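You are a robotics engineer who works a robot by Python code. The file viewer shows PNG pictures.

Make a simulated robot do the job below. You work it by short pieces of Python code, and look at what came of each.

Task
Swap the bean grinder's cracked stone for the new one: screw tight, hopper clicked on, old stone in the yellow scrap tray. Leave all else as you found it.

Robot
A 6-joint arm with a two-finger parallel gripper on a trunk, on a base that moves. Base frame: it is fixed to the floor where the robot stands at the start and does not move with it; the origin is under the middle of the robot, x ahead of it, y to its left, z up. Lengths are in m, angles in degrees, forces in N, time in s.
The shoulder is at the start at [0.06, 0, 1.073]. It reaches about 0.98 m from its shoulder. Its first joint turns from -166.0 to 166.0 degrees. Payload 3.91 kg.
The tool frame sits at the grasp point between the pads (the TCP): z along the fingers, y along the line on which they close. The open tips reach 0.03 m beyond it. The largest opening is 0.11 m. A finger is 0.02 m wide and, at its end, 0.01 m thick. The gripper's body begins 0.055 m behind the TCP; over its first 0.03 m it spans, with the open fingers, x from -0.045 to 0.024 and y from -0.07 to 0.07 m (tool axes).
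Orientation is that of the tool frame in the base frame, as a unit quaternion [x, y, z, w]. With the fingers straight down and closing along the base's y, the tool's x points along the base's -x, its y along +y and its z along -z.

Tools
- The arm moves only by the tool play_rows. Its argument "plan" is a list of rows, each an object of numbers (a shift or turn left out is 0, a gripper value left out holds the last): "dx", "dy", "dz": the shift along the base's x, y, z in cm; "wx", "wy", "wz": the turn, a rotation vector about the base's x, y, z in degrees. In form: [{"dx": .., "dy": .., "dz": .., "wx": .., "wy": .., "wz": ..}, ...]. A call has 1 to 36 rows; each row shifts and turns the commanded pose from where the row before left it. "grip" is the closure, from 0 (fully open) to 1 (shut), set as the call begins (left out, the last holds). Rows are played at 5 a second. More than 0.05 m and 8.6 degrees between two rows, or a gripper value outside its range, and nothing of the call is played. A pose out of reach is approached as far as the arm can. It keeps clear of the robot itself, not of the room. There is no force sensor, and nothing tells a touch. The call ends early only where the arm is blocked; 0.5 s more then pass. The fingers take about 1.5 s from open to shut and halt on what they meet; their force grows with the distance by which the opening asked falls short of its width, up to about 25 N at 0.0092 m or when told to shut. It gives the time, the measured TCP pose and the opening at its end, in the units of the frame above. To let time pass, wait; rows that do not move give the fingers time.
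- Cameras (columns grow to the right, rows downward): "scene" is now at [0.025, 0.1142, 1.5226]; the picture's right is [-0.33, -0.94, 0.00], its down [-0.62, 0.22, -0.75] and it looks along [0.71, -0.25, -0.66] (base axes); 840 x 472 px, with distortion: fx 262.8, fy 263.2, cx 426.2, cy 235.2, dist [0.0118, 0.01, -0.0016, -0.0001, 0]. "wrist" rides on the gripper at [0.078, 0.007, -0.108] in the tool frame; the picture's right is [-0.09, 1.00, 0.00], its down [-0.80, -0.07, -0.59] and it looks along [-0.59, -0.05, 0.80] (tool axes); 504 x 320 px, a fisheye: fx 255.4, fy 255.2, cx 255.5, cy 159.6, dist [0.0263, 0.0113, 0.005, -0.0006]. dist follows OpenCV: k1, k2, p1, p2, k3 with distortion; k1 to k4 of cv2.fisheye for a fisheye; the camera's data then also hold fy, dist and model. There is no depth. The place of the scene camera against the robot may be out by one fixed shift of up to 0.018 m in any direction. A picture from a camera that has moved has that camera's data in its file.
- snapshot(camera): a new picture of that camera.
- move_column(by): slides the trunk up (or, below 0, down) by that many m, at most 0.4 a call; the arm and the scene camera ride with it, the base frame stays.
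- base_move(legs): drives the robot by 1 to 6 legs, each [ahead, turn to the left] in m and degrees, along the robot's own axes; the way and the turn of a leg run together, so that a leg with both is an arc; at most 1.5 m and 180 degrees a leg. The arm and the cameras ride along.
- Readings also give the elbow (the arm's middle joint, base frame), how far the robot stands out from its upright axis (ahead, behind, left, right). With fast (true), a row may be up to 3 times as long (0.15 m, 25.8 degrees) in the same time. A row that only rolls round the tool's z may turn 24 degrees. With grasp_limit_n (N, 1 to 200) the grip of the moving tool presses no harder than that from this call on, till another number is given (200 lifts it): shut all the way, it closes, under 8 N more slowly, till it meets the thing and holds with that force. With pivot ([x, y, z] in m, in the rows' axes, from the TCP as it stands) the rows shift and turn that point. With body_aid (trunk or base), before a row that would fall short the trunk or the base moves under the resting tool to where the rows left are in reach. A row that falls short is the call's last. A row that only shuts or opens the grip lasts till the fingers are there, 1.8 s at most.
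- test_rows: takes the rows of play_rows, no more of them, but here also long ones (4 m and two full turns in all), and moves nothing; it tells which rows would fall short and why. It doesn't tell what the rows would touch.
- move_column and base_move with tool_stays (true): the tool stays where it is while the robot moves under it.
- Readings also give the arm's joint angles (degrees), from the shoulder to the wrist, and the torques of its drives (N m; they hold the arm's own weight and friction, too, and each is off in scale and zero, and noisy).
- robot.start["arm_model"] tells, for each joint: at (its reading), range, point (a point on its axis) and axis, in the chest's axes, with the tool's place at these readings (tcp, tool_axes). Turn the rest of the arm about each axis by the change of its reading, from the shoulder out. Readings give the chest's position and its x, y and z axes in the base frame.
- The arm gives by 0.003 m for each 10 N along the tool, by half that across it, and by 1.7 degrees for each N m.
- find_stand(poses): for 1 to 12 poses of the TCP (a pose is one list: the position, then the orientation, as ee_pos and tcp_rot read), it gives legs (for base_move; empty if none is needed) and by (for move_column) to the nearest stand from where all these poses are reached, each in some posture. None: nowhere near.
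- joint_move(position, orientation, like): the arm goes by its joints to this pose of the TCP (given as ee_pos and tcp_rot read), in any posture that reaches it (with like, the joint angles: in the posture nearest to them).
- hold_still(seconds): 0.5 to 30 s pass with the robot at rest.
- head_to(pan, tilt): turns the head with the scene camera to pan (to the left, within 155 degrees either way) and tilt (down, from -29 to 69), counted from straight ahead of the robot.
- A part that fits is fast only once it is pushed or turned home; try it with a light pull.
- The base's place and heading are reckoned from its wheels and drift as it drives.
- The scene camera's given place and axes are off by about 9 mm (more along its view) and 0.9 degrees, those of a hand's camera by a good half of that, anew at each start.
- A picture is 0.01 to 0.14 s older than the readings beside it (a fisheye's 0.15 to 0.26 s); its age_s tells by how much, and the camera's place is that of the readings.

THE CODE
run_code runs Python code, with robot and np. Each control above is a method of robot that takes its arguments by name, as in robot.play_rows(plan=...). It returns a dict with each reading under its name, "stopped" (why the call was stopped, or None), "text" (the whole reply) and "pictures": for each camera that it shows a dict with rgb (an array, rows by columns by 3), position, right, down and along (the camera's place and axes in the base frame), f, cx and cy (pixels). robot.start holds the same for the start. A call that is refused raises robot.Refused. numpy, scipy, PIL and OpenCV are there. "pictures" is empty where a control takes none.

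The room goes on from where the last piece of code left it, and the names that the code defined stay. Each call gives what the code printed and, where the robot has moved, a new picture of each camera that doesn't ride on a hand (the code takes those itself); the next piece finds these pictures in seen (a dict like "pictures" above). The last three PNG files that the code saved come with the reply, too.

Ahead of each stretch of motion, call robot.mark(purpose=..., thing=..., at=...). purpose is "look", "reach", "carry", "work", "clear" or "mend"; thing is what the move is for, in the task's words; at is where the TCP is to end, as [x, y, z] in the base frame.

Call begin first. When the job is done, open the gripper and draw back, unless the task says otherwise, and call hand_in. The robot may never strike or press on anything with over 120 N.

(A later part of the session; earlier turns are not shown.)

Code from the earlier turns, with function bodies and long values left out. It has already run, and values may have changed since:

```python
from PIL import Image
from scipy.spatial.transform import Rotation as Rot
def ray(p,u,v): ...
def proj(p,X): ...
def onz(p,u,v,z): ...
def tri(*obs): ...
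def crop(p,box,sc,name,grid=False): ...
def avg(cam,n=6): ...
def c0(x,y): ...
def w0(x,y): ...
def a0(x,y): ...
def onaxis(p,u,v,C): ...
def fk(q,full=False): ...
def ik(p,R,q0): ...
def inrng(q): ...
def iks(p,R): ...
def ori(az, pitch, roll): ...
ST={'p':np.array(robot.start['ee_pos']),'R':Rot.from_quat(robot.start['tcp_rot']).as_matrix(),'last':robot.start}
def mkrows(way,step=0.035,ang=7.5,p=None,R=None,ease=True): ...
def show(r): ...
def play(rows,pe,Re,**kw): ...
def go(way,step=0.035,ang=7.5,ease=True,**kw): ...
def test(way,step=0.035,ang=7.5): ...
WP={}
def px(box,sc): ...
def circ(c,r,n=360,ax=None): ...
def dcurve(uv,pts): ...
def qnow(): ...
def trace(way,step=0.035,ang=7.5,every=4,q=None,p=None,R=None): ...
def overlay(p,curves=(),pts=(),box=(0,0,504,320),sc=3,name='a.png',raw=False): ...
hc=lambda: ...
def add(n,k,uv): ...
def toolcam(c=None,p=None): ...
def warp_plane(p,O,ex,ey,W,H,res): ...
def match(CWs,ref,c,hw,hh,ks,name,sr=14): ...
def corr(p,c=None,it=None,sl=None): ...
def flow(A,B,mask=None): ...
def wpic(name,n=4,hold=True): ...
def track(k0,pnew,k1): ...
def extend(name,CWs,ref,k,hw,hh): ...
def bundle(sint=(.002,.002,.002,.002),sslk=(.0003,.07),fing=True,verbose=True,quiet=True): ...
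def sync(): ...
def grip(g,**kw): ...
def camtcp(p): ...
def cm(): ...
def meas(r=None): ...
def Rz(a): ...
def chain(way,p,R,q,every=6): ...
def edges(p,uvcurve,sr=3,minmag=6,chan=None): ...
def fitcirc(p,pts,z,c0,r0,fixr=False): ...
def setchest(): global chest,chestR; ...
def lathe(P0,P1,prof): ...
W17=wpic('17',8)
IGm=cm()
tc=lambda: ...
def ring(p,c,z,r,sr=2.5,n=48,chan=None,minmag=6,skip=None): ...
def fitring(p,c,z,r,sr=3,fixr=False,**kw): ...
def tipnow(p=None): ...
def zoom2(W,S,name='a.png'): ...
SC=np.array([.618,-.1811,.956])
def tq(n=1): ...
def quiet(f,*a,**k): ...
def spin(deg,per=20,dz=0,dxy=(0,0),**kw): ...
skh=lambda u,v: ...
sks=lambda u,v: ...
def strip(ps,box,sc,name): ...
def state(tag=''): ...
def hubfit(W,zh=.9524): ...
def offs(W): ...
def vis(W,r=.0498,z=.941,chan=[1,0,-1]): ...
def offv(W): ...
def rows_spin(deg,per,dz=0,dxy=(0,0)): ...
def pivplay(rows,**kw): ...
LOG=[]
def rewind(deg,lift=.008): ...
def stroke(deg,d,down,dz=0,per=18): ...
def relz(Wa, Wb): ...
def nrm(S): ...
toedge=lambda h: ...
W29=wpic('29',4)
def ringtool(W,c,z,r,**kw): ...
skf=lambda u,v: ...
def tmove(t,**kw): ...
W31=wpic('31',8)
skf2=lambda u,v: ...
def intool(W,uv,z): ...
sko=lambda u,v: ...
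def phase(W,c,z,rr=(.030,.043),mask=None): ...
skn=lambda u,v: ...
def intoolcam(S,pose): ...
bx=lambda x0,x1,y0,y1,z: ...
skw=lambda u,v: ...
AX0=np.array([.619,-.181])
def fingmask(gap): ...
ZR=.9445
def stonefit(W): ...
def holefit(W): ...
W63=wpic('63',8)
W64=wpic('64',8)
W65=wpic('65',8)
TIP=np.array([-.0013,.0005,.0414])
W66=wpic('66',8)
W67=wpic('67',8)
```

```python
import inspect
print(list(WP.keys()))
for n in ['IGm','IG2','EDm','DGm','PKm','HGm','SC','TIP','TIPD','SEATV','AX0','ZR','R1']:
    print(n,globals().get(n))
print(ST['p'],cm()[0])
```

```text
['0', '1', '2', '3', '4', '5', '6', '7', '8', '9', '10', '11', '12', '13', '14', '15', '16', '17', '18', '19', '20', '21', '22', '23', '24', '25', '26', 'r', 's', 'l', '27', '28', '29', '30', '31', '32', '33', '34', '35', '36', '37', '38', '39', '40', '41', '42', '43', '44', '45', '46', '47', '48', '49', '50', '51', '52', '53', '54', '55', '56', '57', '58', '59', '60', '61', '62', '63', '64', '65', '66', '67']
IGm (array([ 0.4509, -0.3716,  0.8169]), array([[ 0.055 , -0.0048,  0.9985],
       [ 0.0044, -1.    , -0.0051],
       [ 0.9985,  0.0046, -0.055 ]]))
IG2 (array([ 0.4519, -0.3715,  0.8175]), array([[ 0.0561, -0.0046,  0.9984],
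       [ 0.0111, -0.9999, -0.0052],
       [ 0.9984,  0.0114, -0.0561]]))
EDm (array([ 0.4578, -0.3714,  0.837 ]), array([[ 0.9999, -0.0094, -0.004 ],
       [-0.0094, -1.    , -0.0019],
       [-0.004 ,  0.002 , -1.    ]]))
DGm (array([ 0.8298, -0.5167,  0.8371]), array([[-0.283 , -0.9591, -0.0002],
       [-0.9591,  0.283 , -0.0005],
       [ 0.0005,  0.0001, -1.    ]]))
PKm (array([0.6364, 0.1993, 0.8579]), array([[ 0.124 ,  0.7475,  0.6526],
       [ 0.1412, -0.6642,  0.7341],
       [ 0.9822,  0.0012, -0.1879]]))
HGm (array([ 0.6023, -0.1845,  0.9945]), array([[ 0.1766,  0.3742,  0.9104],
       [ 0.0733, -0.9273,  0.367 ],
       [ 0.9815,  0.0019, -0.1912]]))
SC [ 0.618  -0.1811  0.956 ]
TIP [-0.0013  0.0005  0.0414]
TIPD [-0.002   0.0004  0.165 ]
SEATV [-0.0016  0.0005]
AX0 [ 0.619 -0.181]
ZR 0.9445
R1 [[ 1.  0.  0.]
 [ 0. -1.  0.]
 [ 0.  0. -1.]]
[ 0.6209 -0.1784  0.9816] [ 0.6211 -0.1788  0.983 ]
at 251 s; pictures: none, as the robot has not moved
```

```python
S=avg('scene',4); Image.fromarray(S['rgb']).resize((1680,944),Image.BICUBIC).save('s.png')
W=avg('wrist',4); Image.fromarray(W['rgb']).resize((1008,640),Image.BICUBIC).save('w.png')
strip([WP['W17'],WP['W29']] if 'W17' in WP else [W17,W29],(0,0,504,320),2,'a.png')
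```

```text
at 251 s; pictures: s.png, w.png
```

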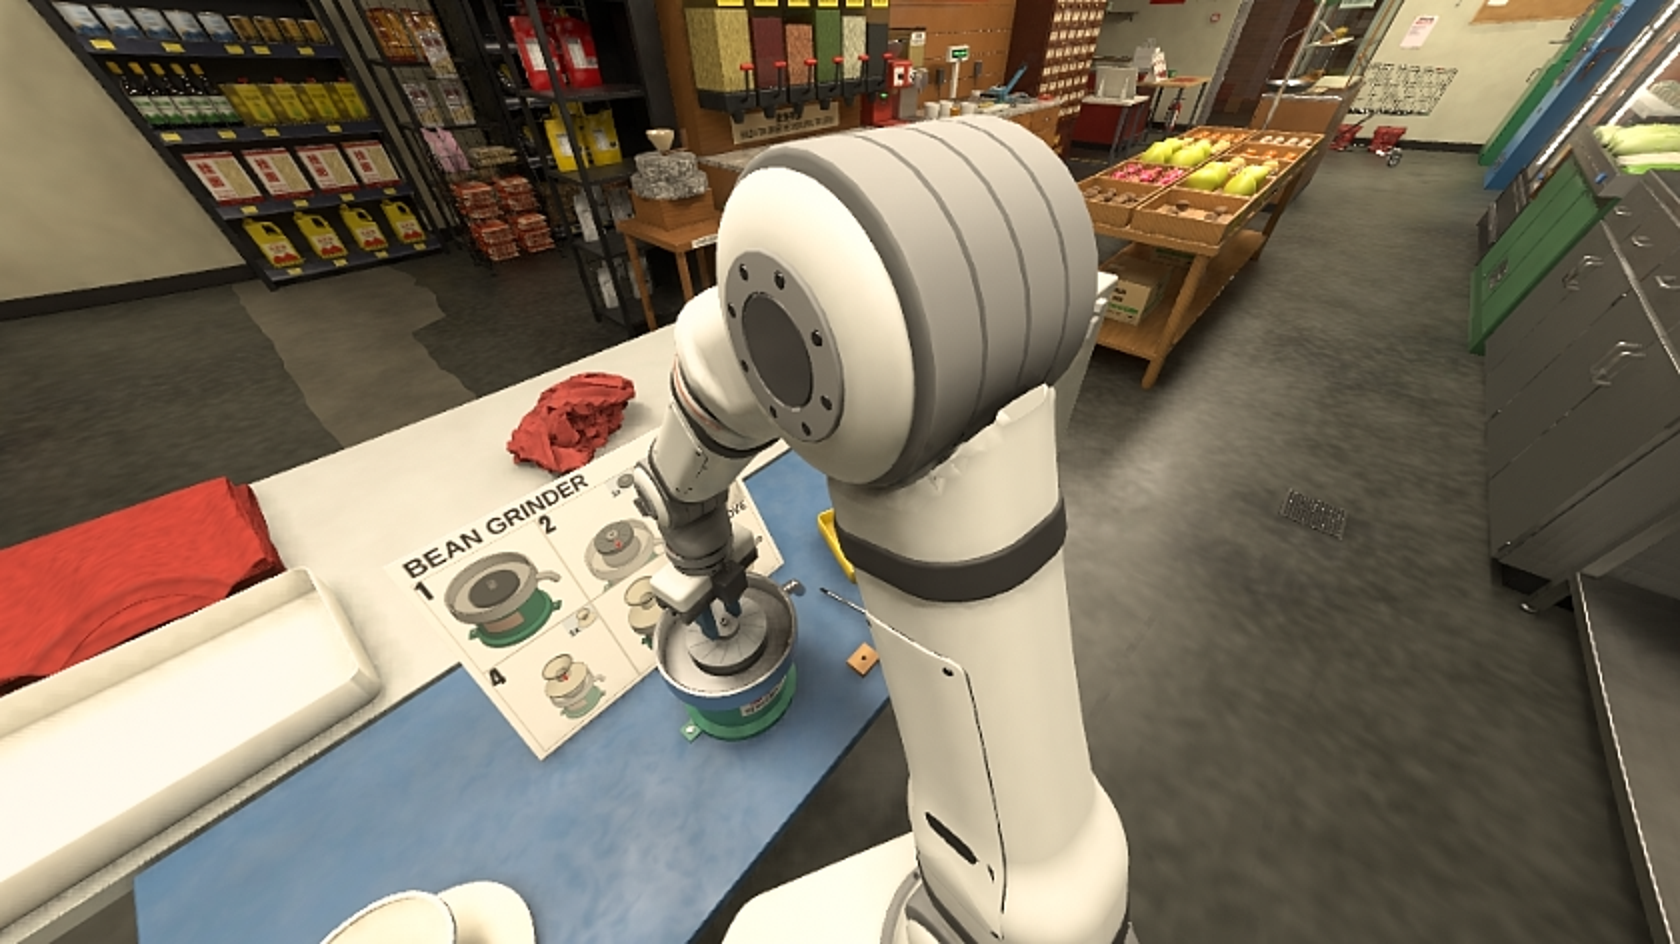

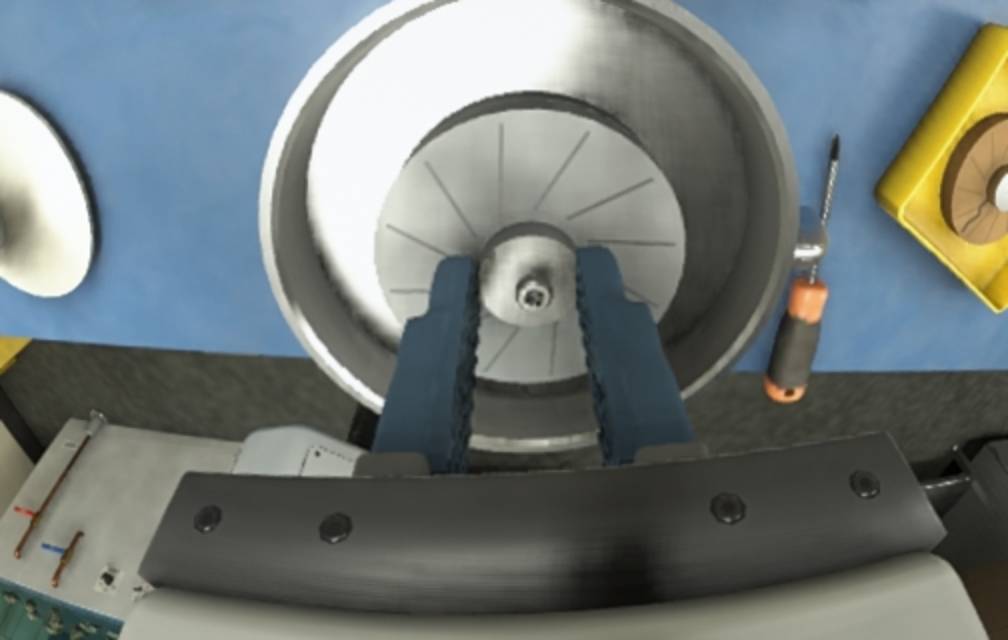

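```python
strip([WP['17'],WP['29']],(0,0,504,320),2,'b.png')
way=[(ST['p']+[0,0,.045],None,.025),([.59,-.27,1.05],ori(0,75,180)),([.53,-.375,.98],ori(0,42,180)),([.47,-.378,.89],ori(0,15,180)),(IGm[0]+[0,0,.035],IGm[1],.03),(IGm[0]+[0,0,.012],IGm[1],.015)]
trace(way,every=2); test(way)
W=avg('wrist',4)
for uv in [(393,200),(418,67),(403,142)]:
    for z in (.816,.805): print(uv,z,onz(corr(W),*uv,z))
```

```text
0 [ 0.621 -0.178  0.994] [-23.  14. 125.  -0.  41. 164.] True 0.0 cam [ 0.699 -0.178  1.102]
2 [ 0.614 -0.2    1.032] [-19.   9. 125.   2.  43. 159.] True 0.0 cam [ 0.685 -0.2    1.145]
4 [ 0.592 -0.263  1.048] [ -6.   5. 128.  12.  36. 139.] True 0.0 cam [ 0.642 -0.263  1.172]
6 [ 0.566 -0.312  1.022] [  7.   6. 135.  49.  26.  92.] True 0.0 cam [ 0.584 -0.312  1.154]
8 [ 0.539 -0.359  0.991] [ 22.  14. 139.  88.  36.  42.] True 0.0 cam [ 0.523 -0.359  1.123]
10 [ 0.508 -0.376  0.948] [ 33.  27. 142. 102.  55.  13.] True 0.0 cam [ 0.459 -0.376  1.071]
12 [ 0.476 -0.378  0.898] [ 43.  45. 140. 101.  73.  -5.] True 0.0 cam [ 0.396 -0.378  1.005]
14 [ 0.451 -0.372  0.851] [ 49.  62. 134.  94.  88. -17.] True 0.0 cam [ 0.347 -0.371  0.935]
16 [ 0.451 -0.372  0.829] [ 49.  66. 132.  94.  88. -18.] True 0.0 cam [ 0.347 -0.371  0.913]
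17 every row is in reach
(393, 200) 0.816 [ 0.4049 -0.3792  0.816 ]
(393, 200) 0.805 [ 0.3926 -0.3874  0.805 ]
(418, 67) 0.816 [ 0.622  -0.3653  0.816 ]
(418, 67) 0.805 [ 0.6188 -0.3729  0.805 ]
(403, 142) 0.816 [ 0.5174 -0.3658  0.816 ]
(403, 142) 0.805 [ 0.5099 -0.3735  0.805 ]
at 251 s; pictures: scene
```

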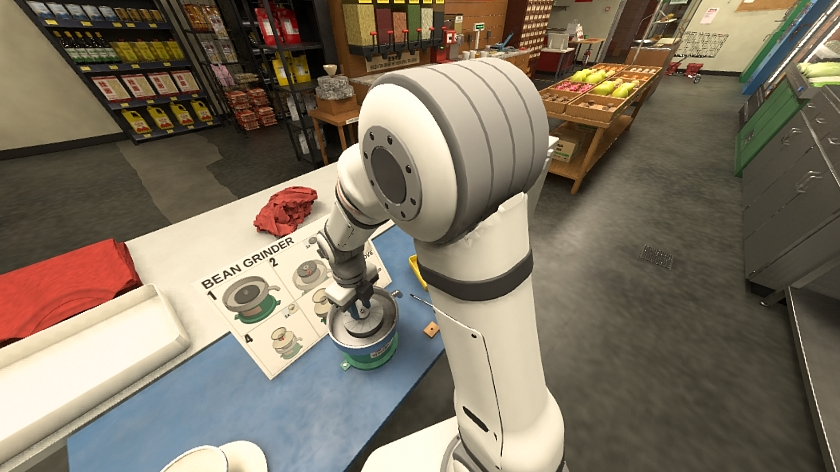

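```python
strip([WP['17'],WP['29']],(130,0,390,280),3,'b.png')
```

```text
at 251 s; pictures: b.png
```

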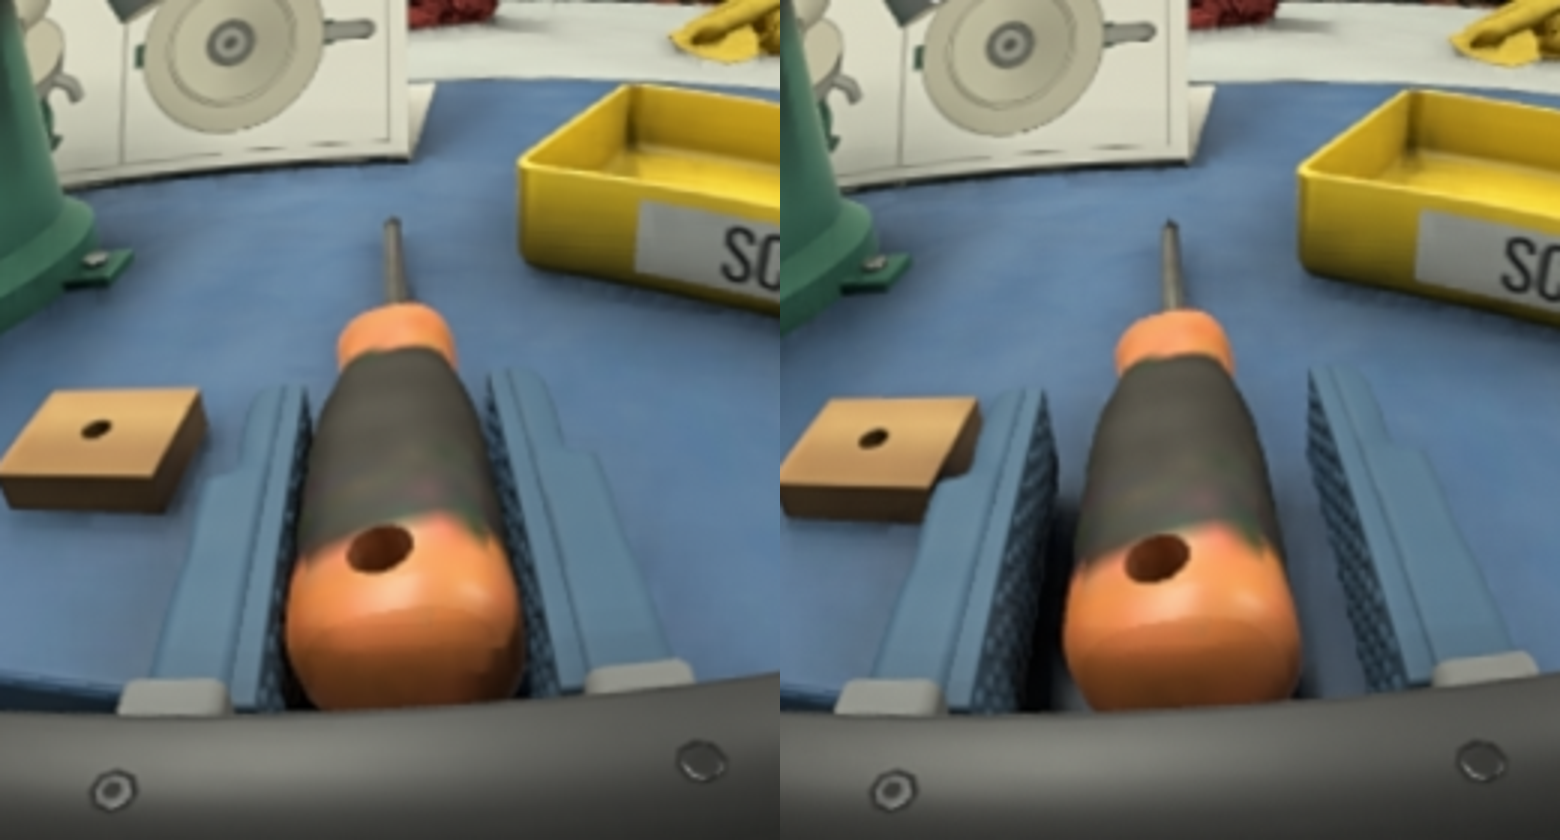

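```python
robot.mark(purpose="reach",thing="screwdriver",at=[float(x) for x in IGm[0]])
r=go(way,grip=.56)
W=wpic('68'); print(cm()[0]-IGm[0], np.degrees(Rot.from_matrix(cm()[1]@IGm[1].T).as_rotvec()))
strip([W,WP['29']],(130,0,390,280),3,'b.png')
```

```text
t 254.9 stop None pos [ 0.4506 -0.3707  0.8303] err mm [-0.2  0.9  1.5] rot err [ 0.09 -0.25 -0.02] gap 0.0478 
   q [49.1, 65.4, 0.0, 132.3, 93.6, 88.1, -17.8] tau [-1.63, -19.55, 0.14, 0.2, -0.22, 1.04, -0.32]
[-0.0004  0.0007  0.0133] [ 0.1221 -0.1818 -0.0181]
at 255 s; pictures: scene, b.png
```

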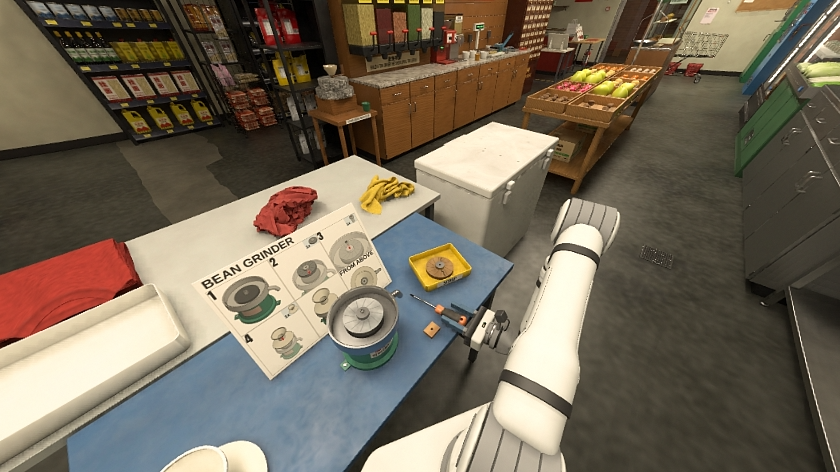

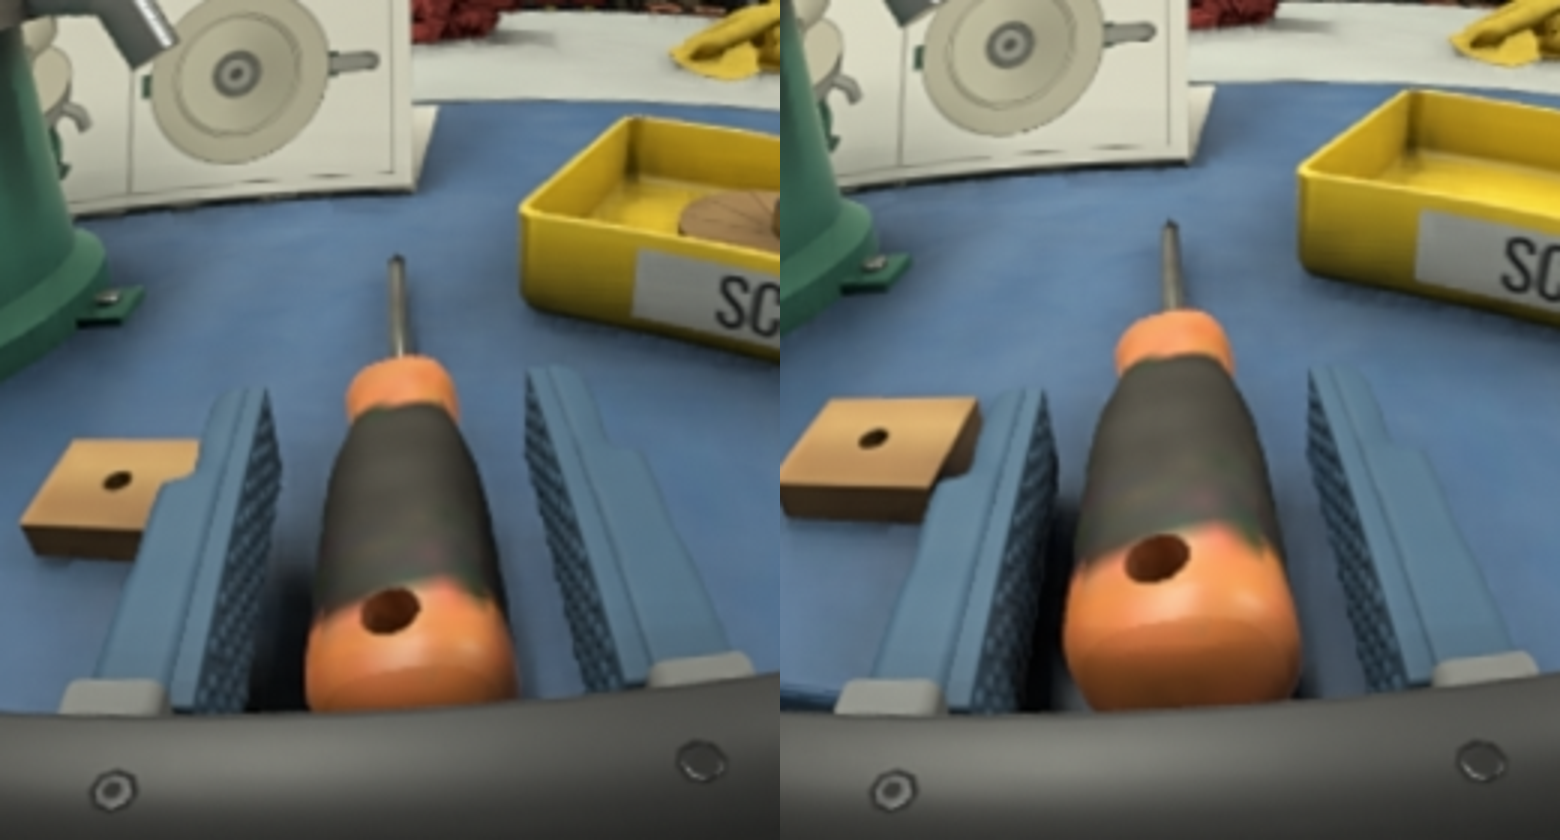

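```python
d=IGm[0]+[.0005,0,0]-cm()[0]
r=go([(ST['p']+d,None)],step=.008)
W=wpic('69'); print(cm()[0]-IGm[0], np.degrees(Rot.from_matrix(cm()[1]@IGm[1].T).as_rotvec()))
strip([W,WP['29']],(130,0,390,280),3,'b.png')
```

```text
t 256.2 stop None pos [ 0.4526 -0.3711  0.8178] err mm [0.8 1.2 2.2] rot err [ 0.16 -0.21 -0.03] gap 0.0478 
   q [48.9, 67.4, 0.0, 130.9, 93.8, 88.2, -18.4] tau [-1.25, -19.8, 0.07, 0.4, -0.22, 0.97, -0.3]
[0.0018 0.0004 0.0006] [ 0.1879 -0.1798 -0.0311]
at 257 s; pictures: scene, b.png
```

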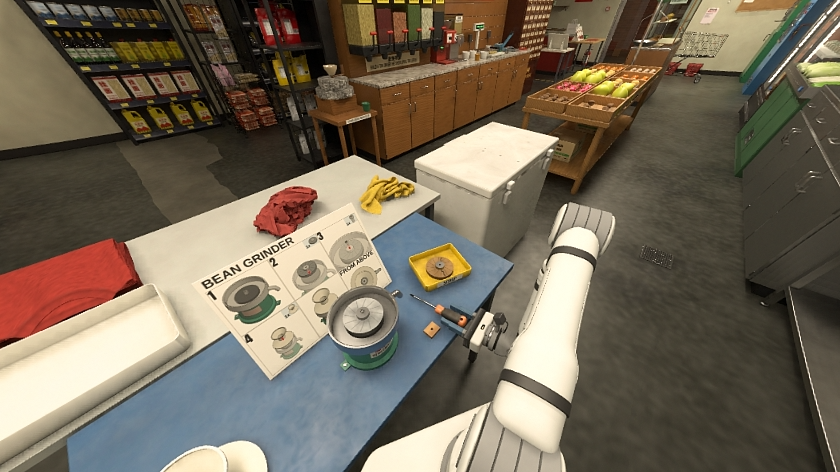

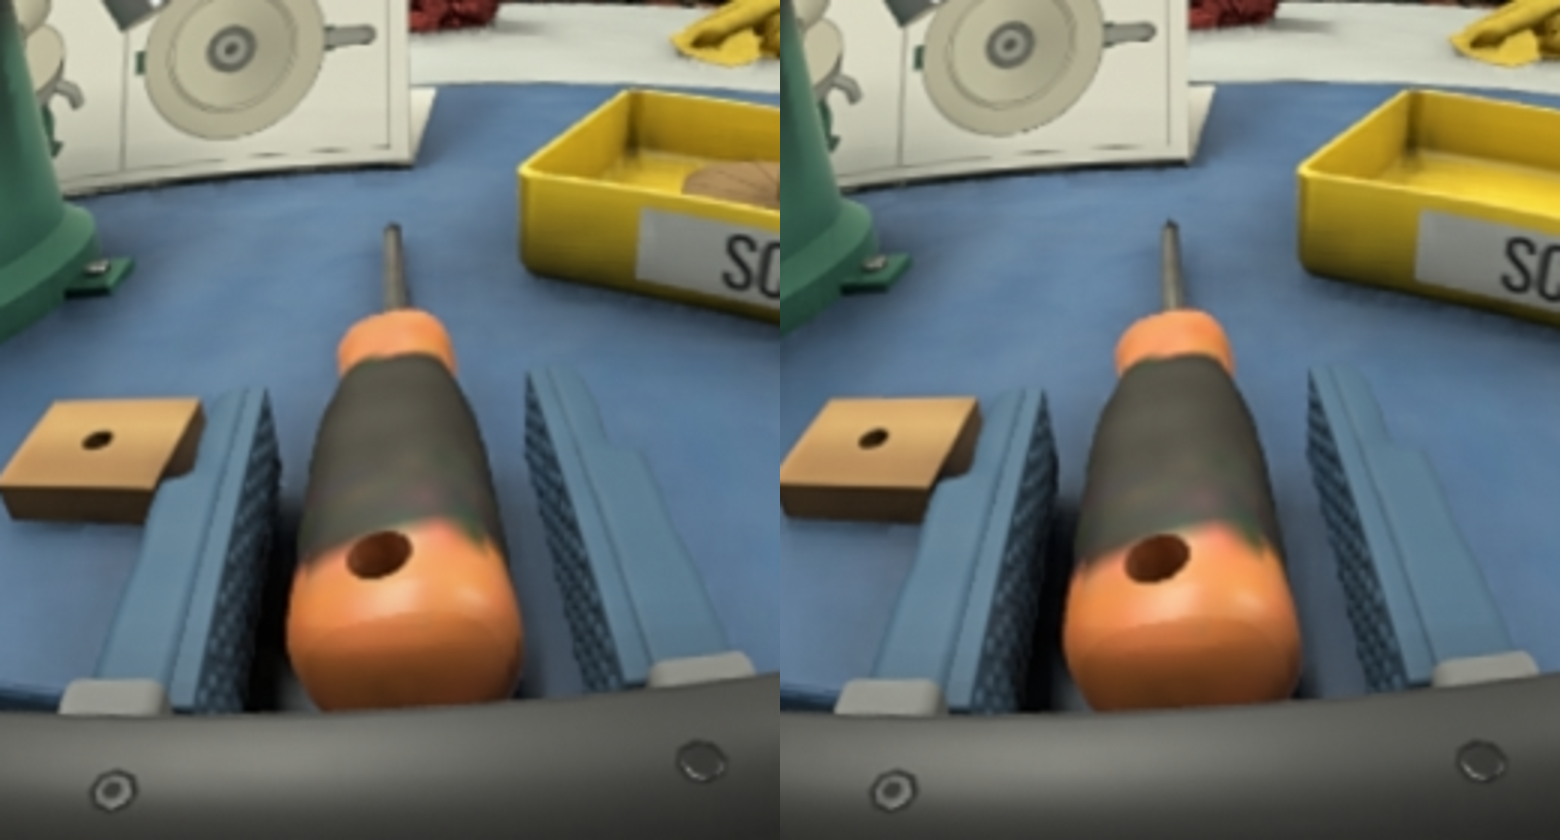

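```python
r=grip(1.0,grasp_limit_n=200)
W=wpic('70'); print(ST['last']['finger_gap'])
strip([W,WP['17']],(130,0,390,280),3,'b.png')
strip([W,WP['17'],WP['20']],(240,55,280,115),12,'a.png')
```

```text
t 257.4 stop None pos [ 0.4527 -0.3713  0.8174] err mm [0.9 1.1 1.8] rot err [ 0.19 -0.21 -0.03] gap 0.0328 
   q [48.8, 67.5, 0.0, 130.9, 93.9, 88.2, -18.4] tau [-0.82, -19.44, 0.29, 0.41, -0.22, 0.86, -0.35]
0.0328
at 258 s; pictures: scene, b.png, a.png
```

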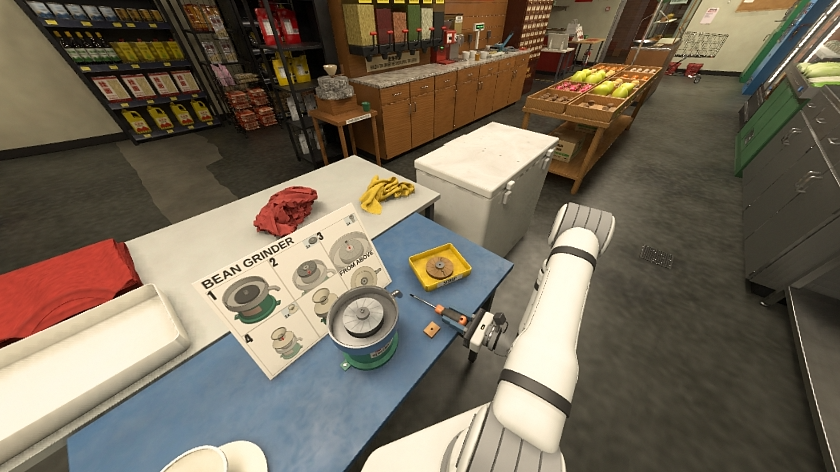

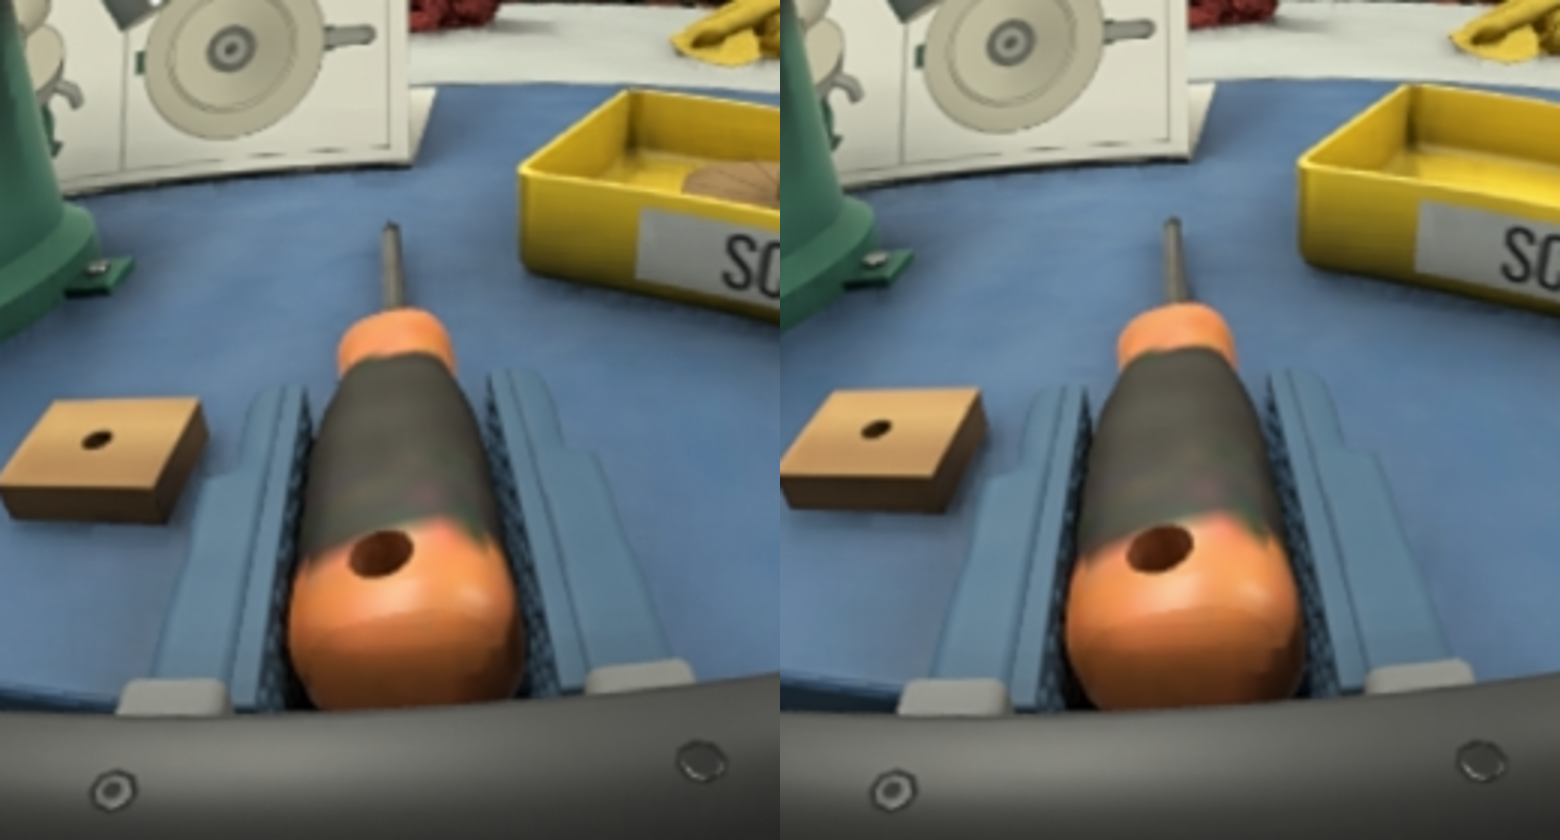

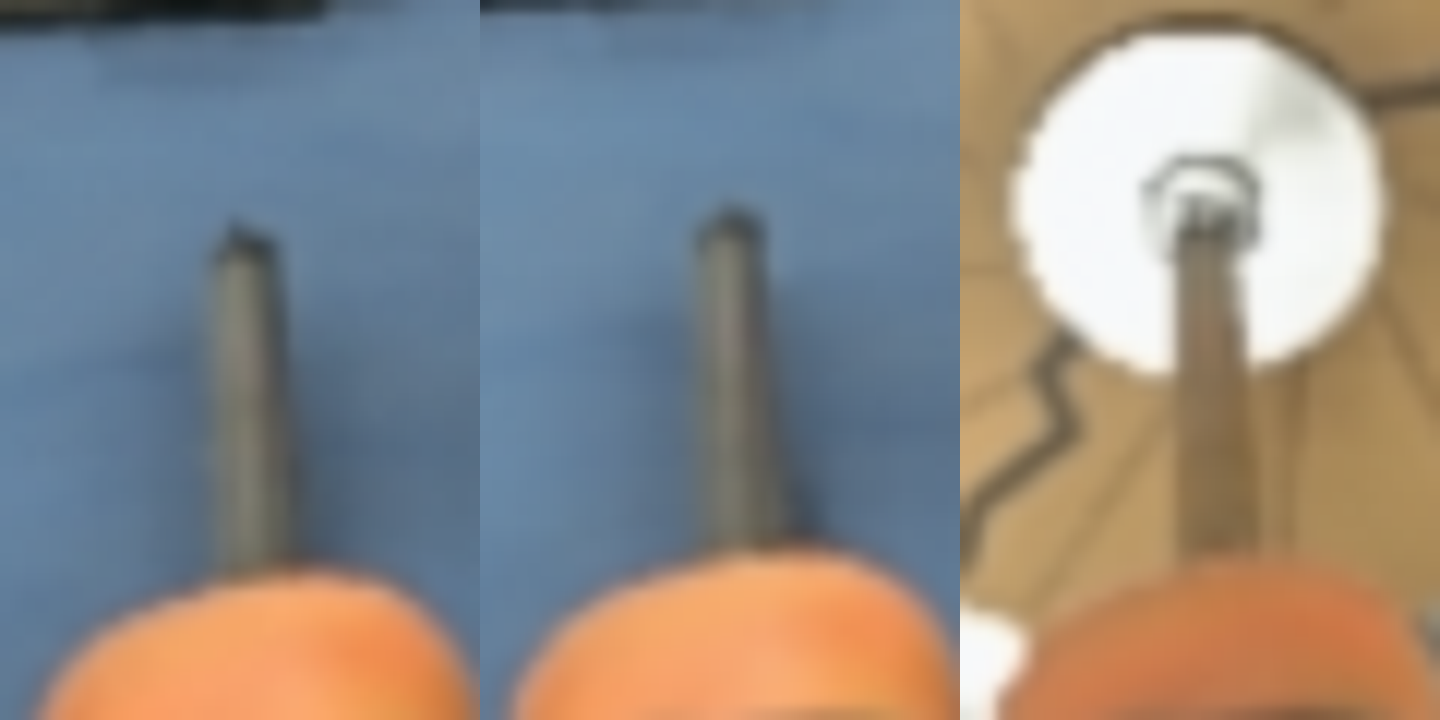

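```python
def topv(W,c,z,half=.012,res=.00006):
    n=int(2*half/res)
    return warp_plane(corr(W),np.array([c[0]+half,c[1]+half,z]),np.array([0,-1.,0]),np.array([-1.,0,0]),n,n,res)[0]
ims=[]
for k in ['67','66','30','31','32','27','28','l']:
    W=WP[k]; pc,Rc=camtcp(W); yaw=np.degrees(np.arctan2(-Rc[1,0],-Rc[0,0]))
    print(k,pc,yaw)
    ims.append(topv(W,SC,.9604))
im=np.vstack([np.hstack(ims[:4]),np.hstack(ims[4:])]); Image.fromarray(im).save('a.png')
for W,S,z in LOG:
    pc,Rc=camtcp(W); print(pc, np.degrees(np.arctan2(-Rc[1,0],-Rc[0,0])).round(1), round(z*1000,2))
```

```text
67 [ 0.6211 -0.1788  0.983 ] 179.82832053738758
66 [ 0.6193 -0.1798  0.9833] 179.9027866809434
30 [ 0.6173 -0.1826  1.012 ] 43.81664091141882
31 [ 0.6203 -0.1821  0.9835] 43.78196372707527
32 [ 0.6181 -0.1805  0.983 ] 43.844862678638414
27 [ 0.6223 -0.181   1.1545] -179.61339515429853
28 [ 0.4518 -0.3707  0.8182] -168.490389695786
l [ 0.6209 -0.1824  1.1328] 148.2147680245206
[ 0.6196 -0.1803  1.1229] 148.0 167.9
[ 0.6209 -0.1823  1.1245] 148.0 168.38
[ 0.621  -0.1805  1.1239] 148.2 168.9
[ 0.6208 -0.1816  1.1257] 148.1 169.96
[ 0.6189 -0.1815  1.1254] 148.1 170.37
[ 0.6211 -0.1804  1.1258] 148.1 170.23
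[ 0.6196 -0.182   1.1256] 148.1 170.35
at 258 s; pictures: a.png
```

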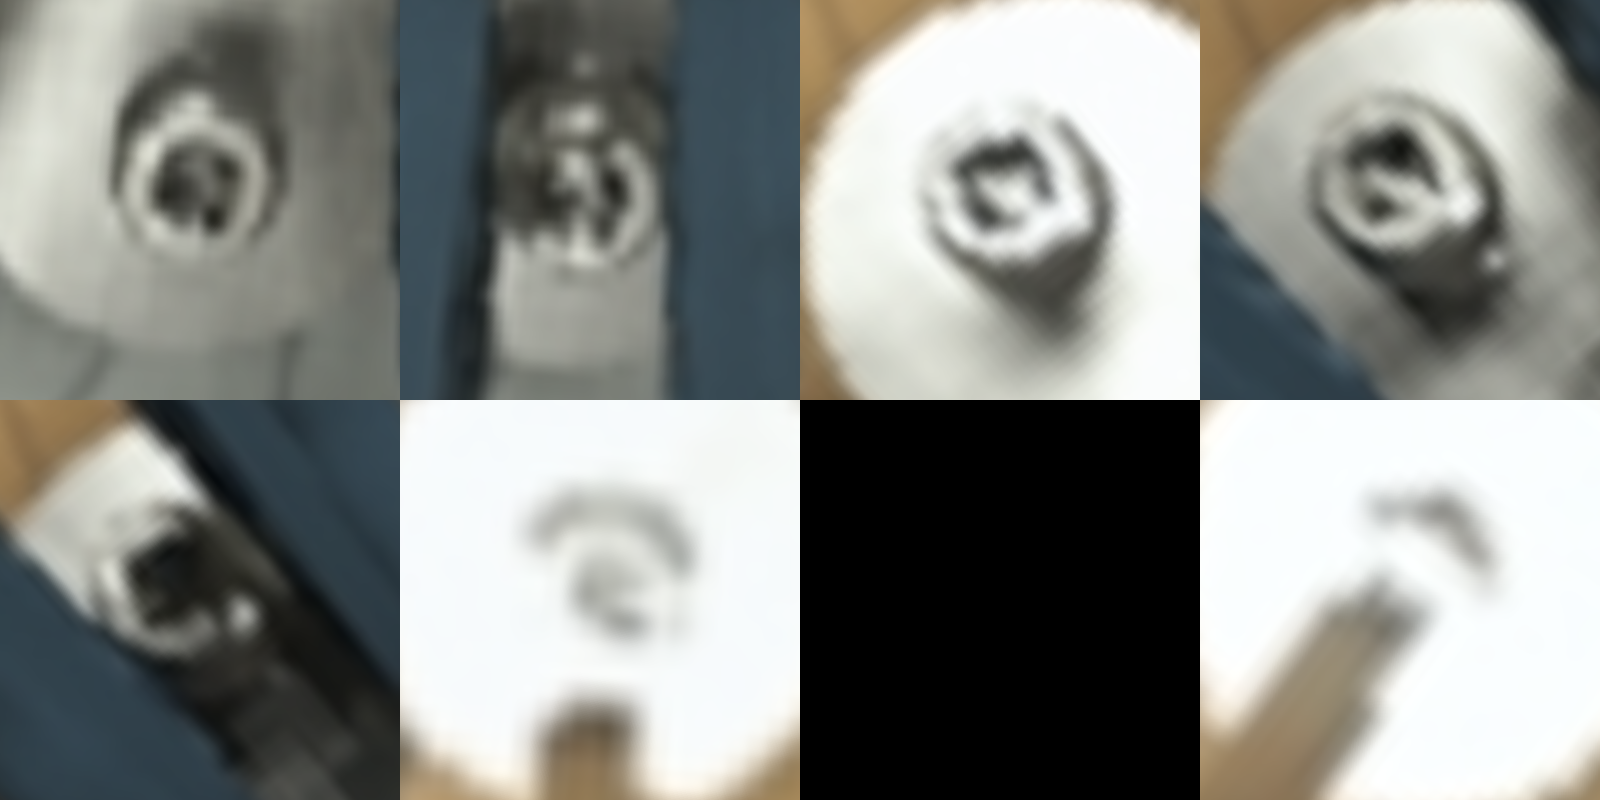

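```python
TIP=np.array([-.003,.0002,.164])
def dense(keys,n=4):
    out=[]
    for a,b in zip(keys[:-1],keys[1:]):
        a=np.array(a,float);b=np.array(b,float)
        for t in np.arange(1,n+1)/n:
            v=a+(b-a)*t; out.append((v[:3],ori(*v[3:])))
    return out
RY=ori(0,90,-106); PE=np.r_[SC[:2]-(RY@TIP)[:2],1.139]
p0=ST['p']+[0,0,.03]
keys=[[*p0,-.7,3.3,180],[.475,-.395,.905,0,15,160],[.52,-.385,1.02,0,40,85],[.58,-.295,1.14,0,70,-25],[PE[0],PE[1]-.01,1.158,0,88,-98]]
way=[(p0,None,.02)]+dense(keys)+[(PE,RY,.012)]
def tr2(way,step=.035,ang=7.5,every=2,tip=None):
    tip=TIP if tip is None else tip
    rows,pe,Re=mkrows(way,step,ang); q=qnow(); p=ST['p'].copy(); R=ST['R']
    for i,r in enumerate(rows):
        p=p+np.array([r['dx'],r['dy'],r['dz']])/100;R=Rot.from_rotvec(np.radians([r['wx'],r['wy'],r['wz']])).as_matrix()@R
        q,e=ik(p,R,q); t=p+R@tip
        if i%every==0 or i==len(rows)-1 or not inrng(q) or e>1e-3: print(i,p.round(3),q.round(0),inrng(q),'tip',t.round(3),'r',round(np.hypot(*(t[:2]-AX0)),3),'cam',(p+R@[.078,0,-.108]).round(3))
    return rows
rows=tr2(way,ang=10.5); print(len(rows))
print(robot.test_rows(plan=rows)['text'])
```

```text
0 [ 0.452 -0.372  0.825] [ 49.  66. 132.  94.  88. -18.] True tip [ 0.615 -0.373  0.813] r 0.192 cam [ 0.348 -0.371  0.909]
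2 [ 0.462 -0.382  0.871] [ 47.  56. 136.  97.  83. -20.] True tip [ 0.624 -0.384  0.844] r 0.203 cam [ 0.366 -0.37   0.963]
4 [ 0.479 -0.394  0.915] [ 43.  42. 138.  99.  73. -27.] True tip [ 0.635 -0.395  0.864] r 0.215 cam [ 0.396 -0.36   1.014]
6 [ 0.491 -0.392  0.945] [ 39.  33. 140.  99.  65. -38.] True tip [ 0.64  -0.393  0.877] r 0.213 cam [ 0.413 -0.336  1.038]
8 [ 0.502 -0.389  0.974] [ 35.  24. 140.  97.  57. -47.] True tip [ 0.644 -0.391  0.891] r 0.211 cam [ 0.425 -0.319  1.057]
10 [ 0.514 -0.386  1.004] [ 31.  17. 139.  90.  49. -53.] True tip [ 0.645 -0.389  0.906] r 0.209 cam [ 0.431 -0.309  1.074]
12 [ 0.525 -0.378  1.03 ] [ 27.  11. 137.  81.  43. -58.] True tip [ 0.647 -0.379  0.92 ] r 0.2 cam [ 0.432 -0.303  1.089]
14 [ 0.536 -0.362  1.051] [ 22.   6. 136.  71.  38. -62.] True tip [ 0.647 -0.364  0.931] r 0.185 cam [ 0.431 -0.297  1.102]
16 [ 0.546 -0.345  1.073] [ 17.   2. 133.  57.  36. -64.] True tip [ 0.647 -0.346  0.943] r 0.167 cam [ 0.431 -0.3    1.122]
18 [ 0.557 -0.329  1.094] [ 12.  -1. 130.  42.  37. -64.] True tip [ 0.645 -0.329  0.956] r 0.15 cam [ 0.437 -0.307  1.148]
20 [ 0.568 -0.313  1.116] [  7.  -2. 127.  29.  41. -67.] True tip [ 0.643 -0.312  0.97 ] r 0.133 cam [ 0.45  -0.317  1.178]
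22 [ 0.579 -0.297  1.137] [  1.  -3. 122.  18.  46. -73.] True tip [ 0.639 -0.295  0.985] r 0.116 cam [ 0.473 -0.327  1.213]
24 [ 0.589 -0.271  1.144] [ -4.  -3. 120.  11.  50. -82.] True tip [ 0.636 -0.269  0.987] r 0.09 cam [ 0.504 -0.324  1.232]
26 [ 0.6   -0.244  1.149] [-10.  -2. 118.   6.  55. -93.] True tip [ 0.632 -0.241  0.988] r 0.062 cam [ 0.543 -0.313  1.248]
28 [ 0.61  -0.217  1.154] [ -16.   -0.  115.    3.   60. -105.] True tip [ 0.628 -0.213  0.991] r 0.034 cam [ 0.588 -0.294  1.26 ]
30 [ 0.619 -0.192  1.154] [ -20.    2.  112.    1.   65. -118.] True tip [ 0.623 -0.189  0.99 ] r 0.009 cam [ 0.629 -0.269  1.263]
32 [ 0.619 -0.184  1.139] [ -22.    3.  113.   -0.   64. -123.] True tip [ 0.618 -0.181  0.975] r 0.001 cam [ 0.641 -0.259  1.247]
33
every row is in reach
at 258 s; pictures: scene
```

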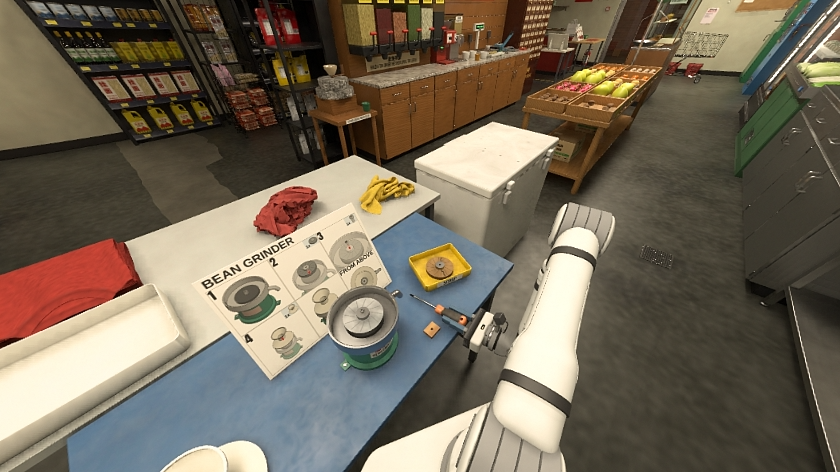

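```python
robot.mark(purpose="carry",thing="screwdriver to the screw",at=[float(x) for x in PE])
r=go(way,ang=10.5,fast=True)
W=wpic('71',6); S=avg('scene',6); state('hover')
def vis2(W):
    a=vis(W,chan=None)
    b=ringtool(W,AX0,ZR,.088,skip=sks)
    return a,b
print(vis2(W))
overlay(W,[circ([*SC[:2],.941],.0498),circ([*AX0,ZR],.088)],[[*SC[:2],.9604]],box=(160,0,360,160),sc=6,name='b.png')
zoom2(W,S,'a.png')
```

```text
t 265.0 stop None pos [ 0.6196 -0.1848  1.1401] err mm [ 0.6 -0.9  1.1] rot err [-0.03 -0.14 -0.03] gap 0.0328 
   q [-21.6, 2.4, 0.0, 113.3, 0.0, 64.1, -122.5] tau [-0.66, -11.97, 0.09, -9.8, 0.03, -0.11, -0.35]
hover tip cam [ 1.1 -1.2 20.2] fk [-0.2 -0.6 21.7] cmd [ 0.  0. 19.] F~ -0.6 1.1 t6 -0.29 j6 -122.5 gap 0.0328
(array([-0.0052,  0.0012,  0.1855]), (array([-0.0047,  0.0012,  0.1953]), array([-0.0048,  0.0012,  0.1957]), array([ 0.6177, -0.1808,  0.0881]), np.float64(0.15), 109))
at 265 s; pictures: scene, b.png, a.png
```

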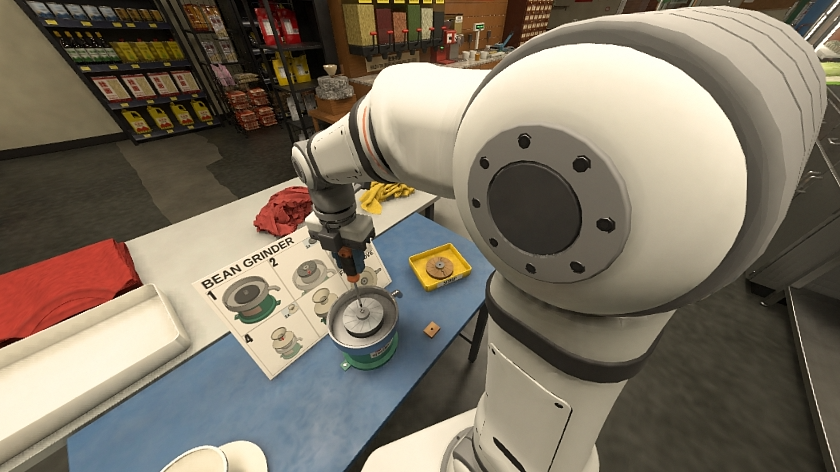

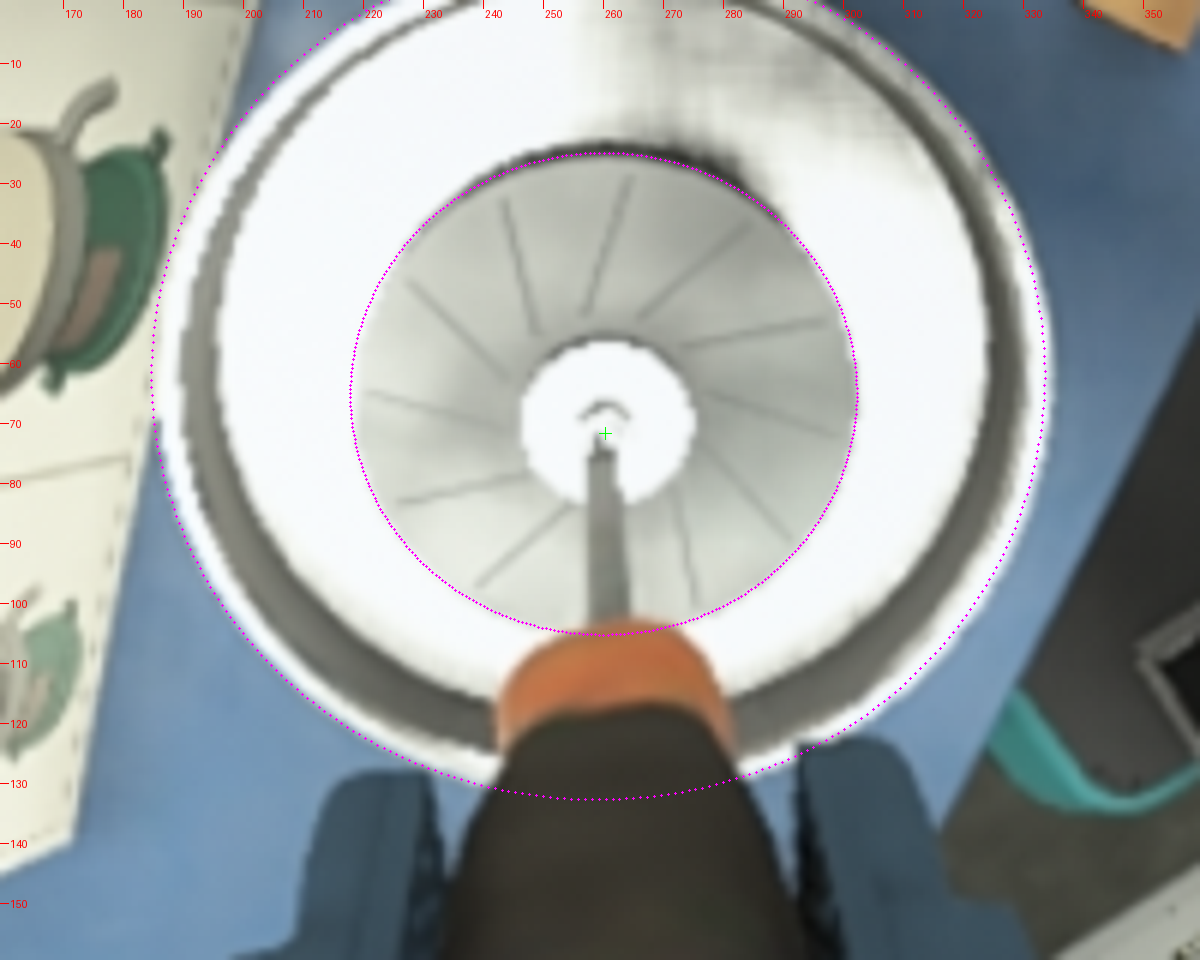

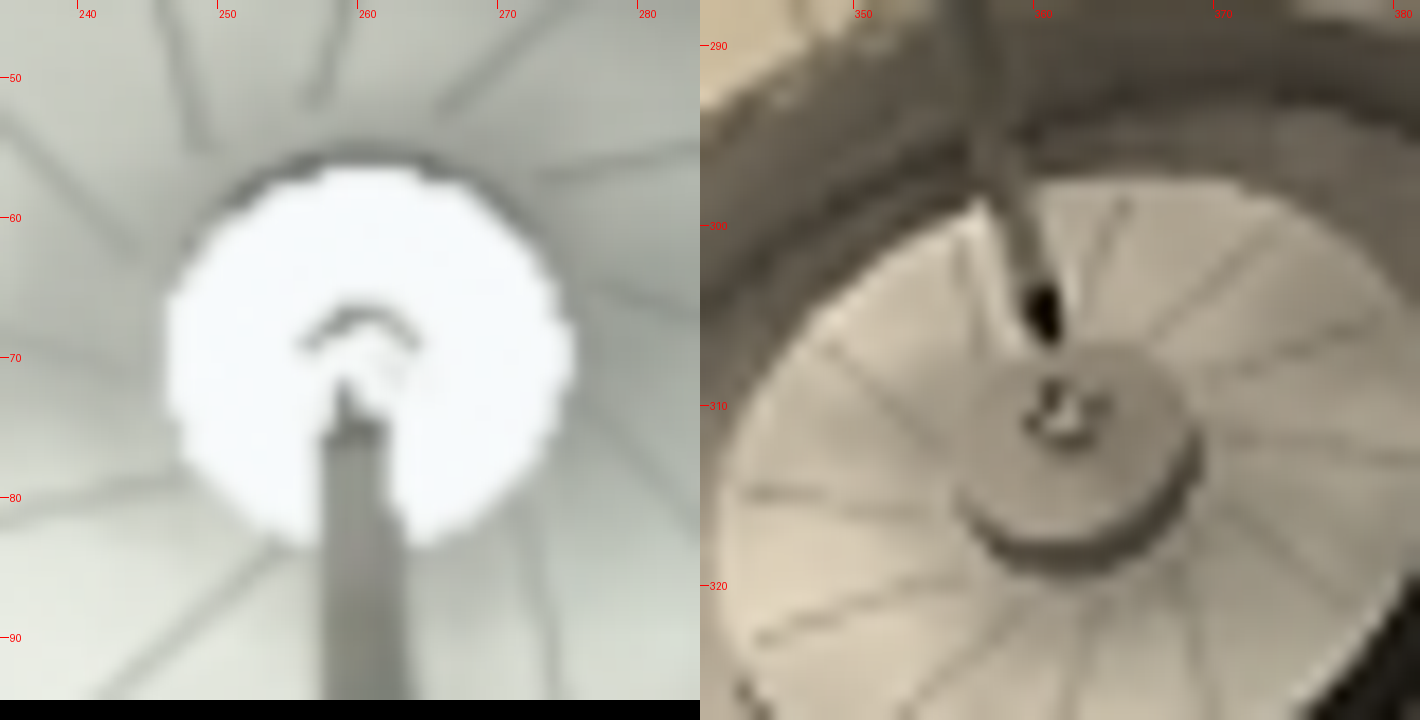

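```python
strip([WP['71'],WP['27'],WP['19'],WP['70'],WP['17']],(247,62,273,110),15,'a.png')
for k in ['71','27','19','18','70','17','28']:
    g=WP[k]['rgb'].astype(float)
    # collar top edge, and shaft centre on two rows
    ch=g[...,0]-g[...,2]
    col=ch[96:108,266:270].mean(1)
    def cen(y):
        row=g[y:y+3,253:269,2].mean(0); bg=np.linspace(row[:2].mean(),row[-2:].mean(),len(row)); w=np.clip(bg-row,0,None); w[w<.25*w.max()]=0; return 253+(w*np.arange(16)).sum()/w.sum()
    print(k,col.round(0),round(cen(78),2),round(cen(93),2))
```

```text
71 [  7.   7.   7.   6.   8.  12.  27.  52.  80. 101. 110. 116.] 259.71 260.73
27 [ 79.  78.  73.  60.  50.  53.  74.  97. 113. 121. 124. 125.] 260.23 261.3
19 [ 77.  78.  78.  79.  82.  91. 103. 115. 124. 130. 132. 132.] 260.09 261.82
18 [ 78.  77.  72.  62.  57.  68.  89. 109. 121. 127. 130. 129.] 260.44 261.51
70 [-34. -34. -35. -35. -31. -13.  25.  77. 120. 142. 150. 153.] 260.53 262.05
17 [-30. -29. -24.  -8.  27.  75. 116. 138. 145. 148. 149. 150.] 261.14 262.03
28 [-35. -34. -33. -24.   3.  49.  96. 126. 139. 143. 145. 145.] 260.2 262.17
at 265 s; pictures: a.png
```

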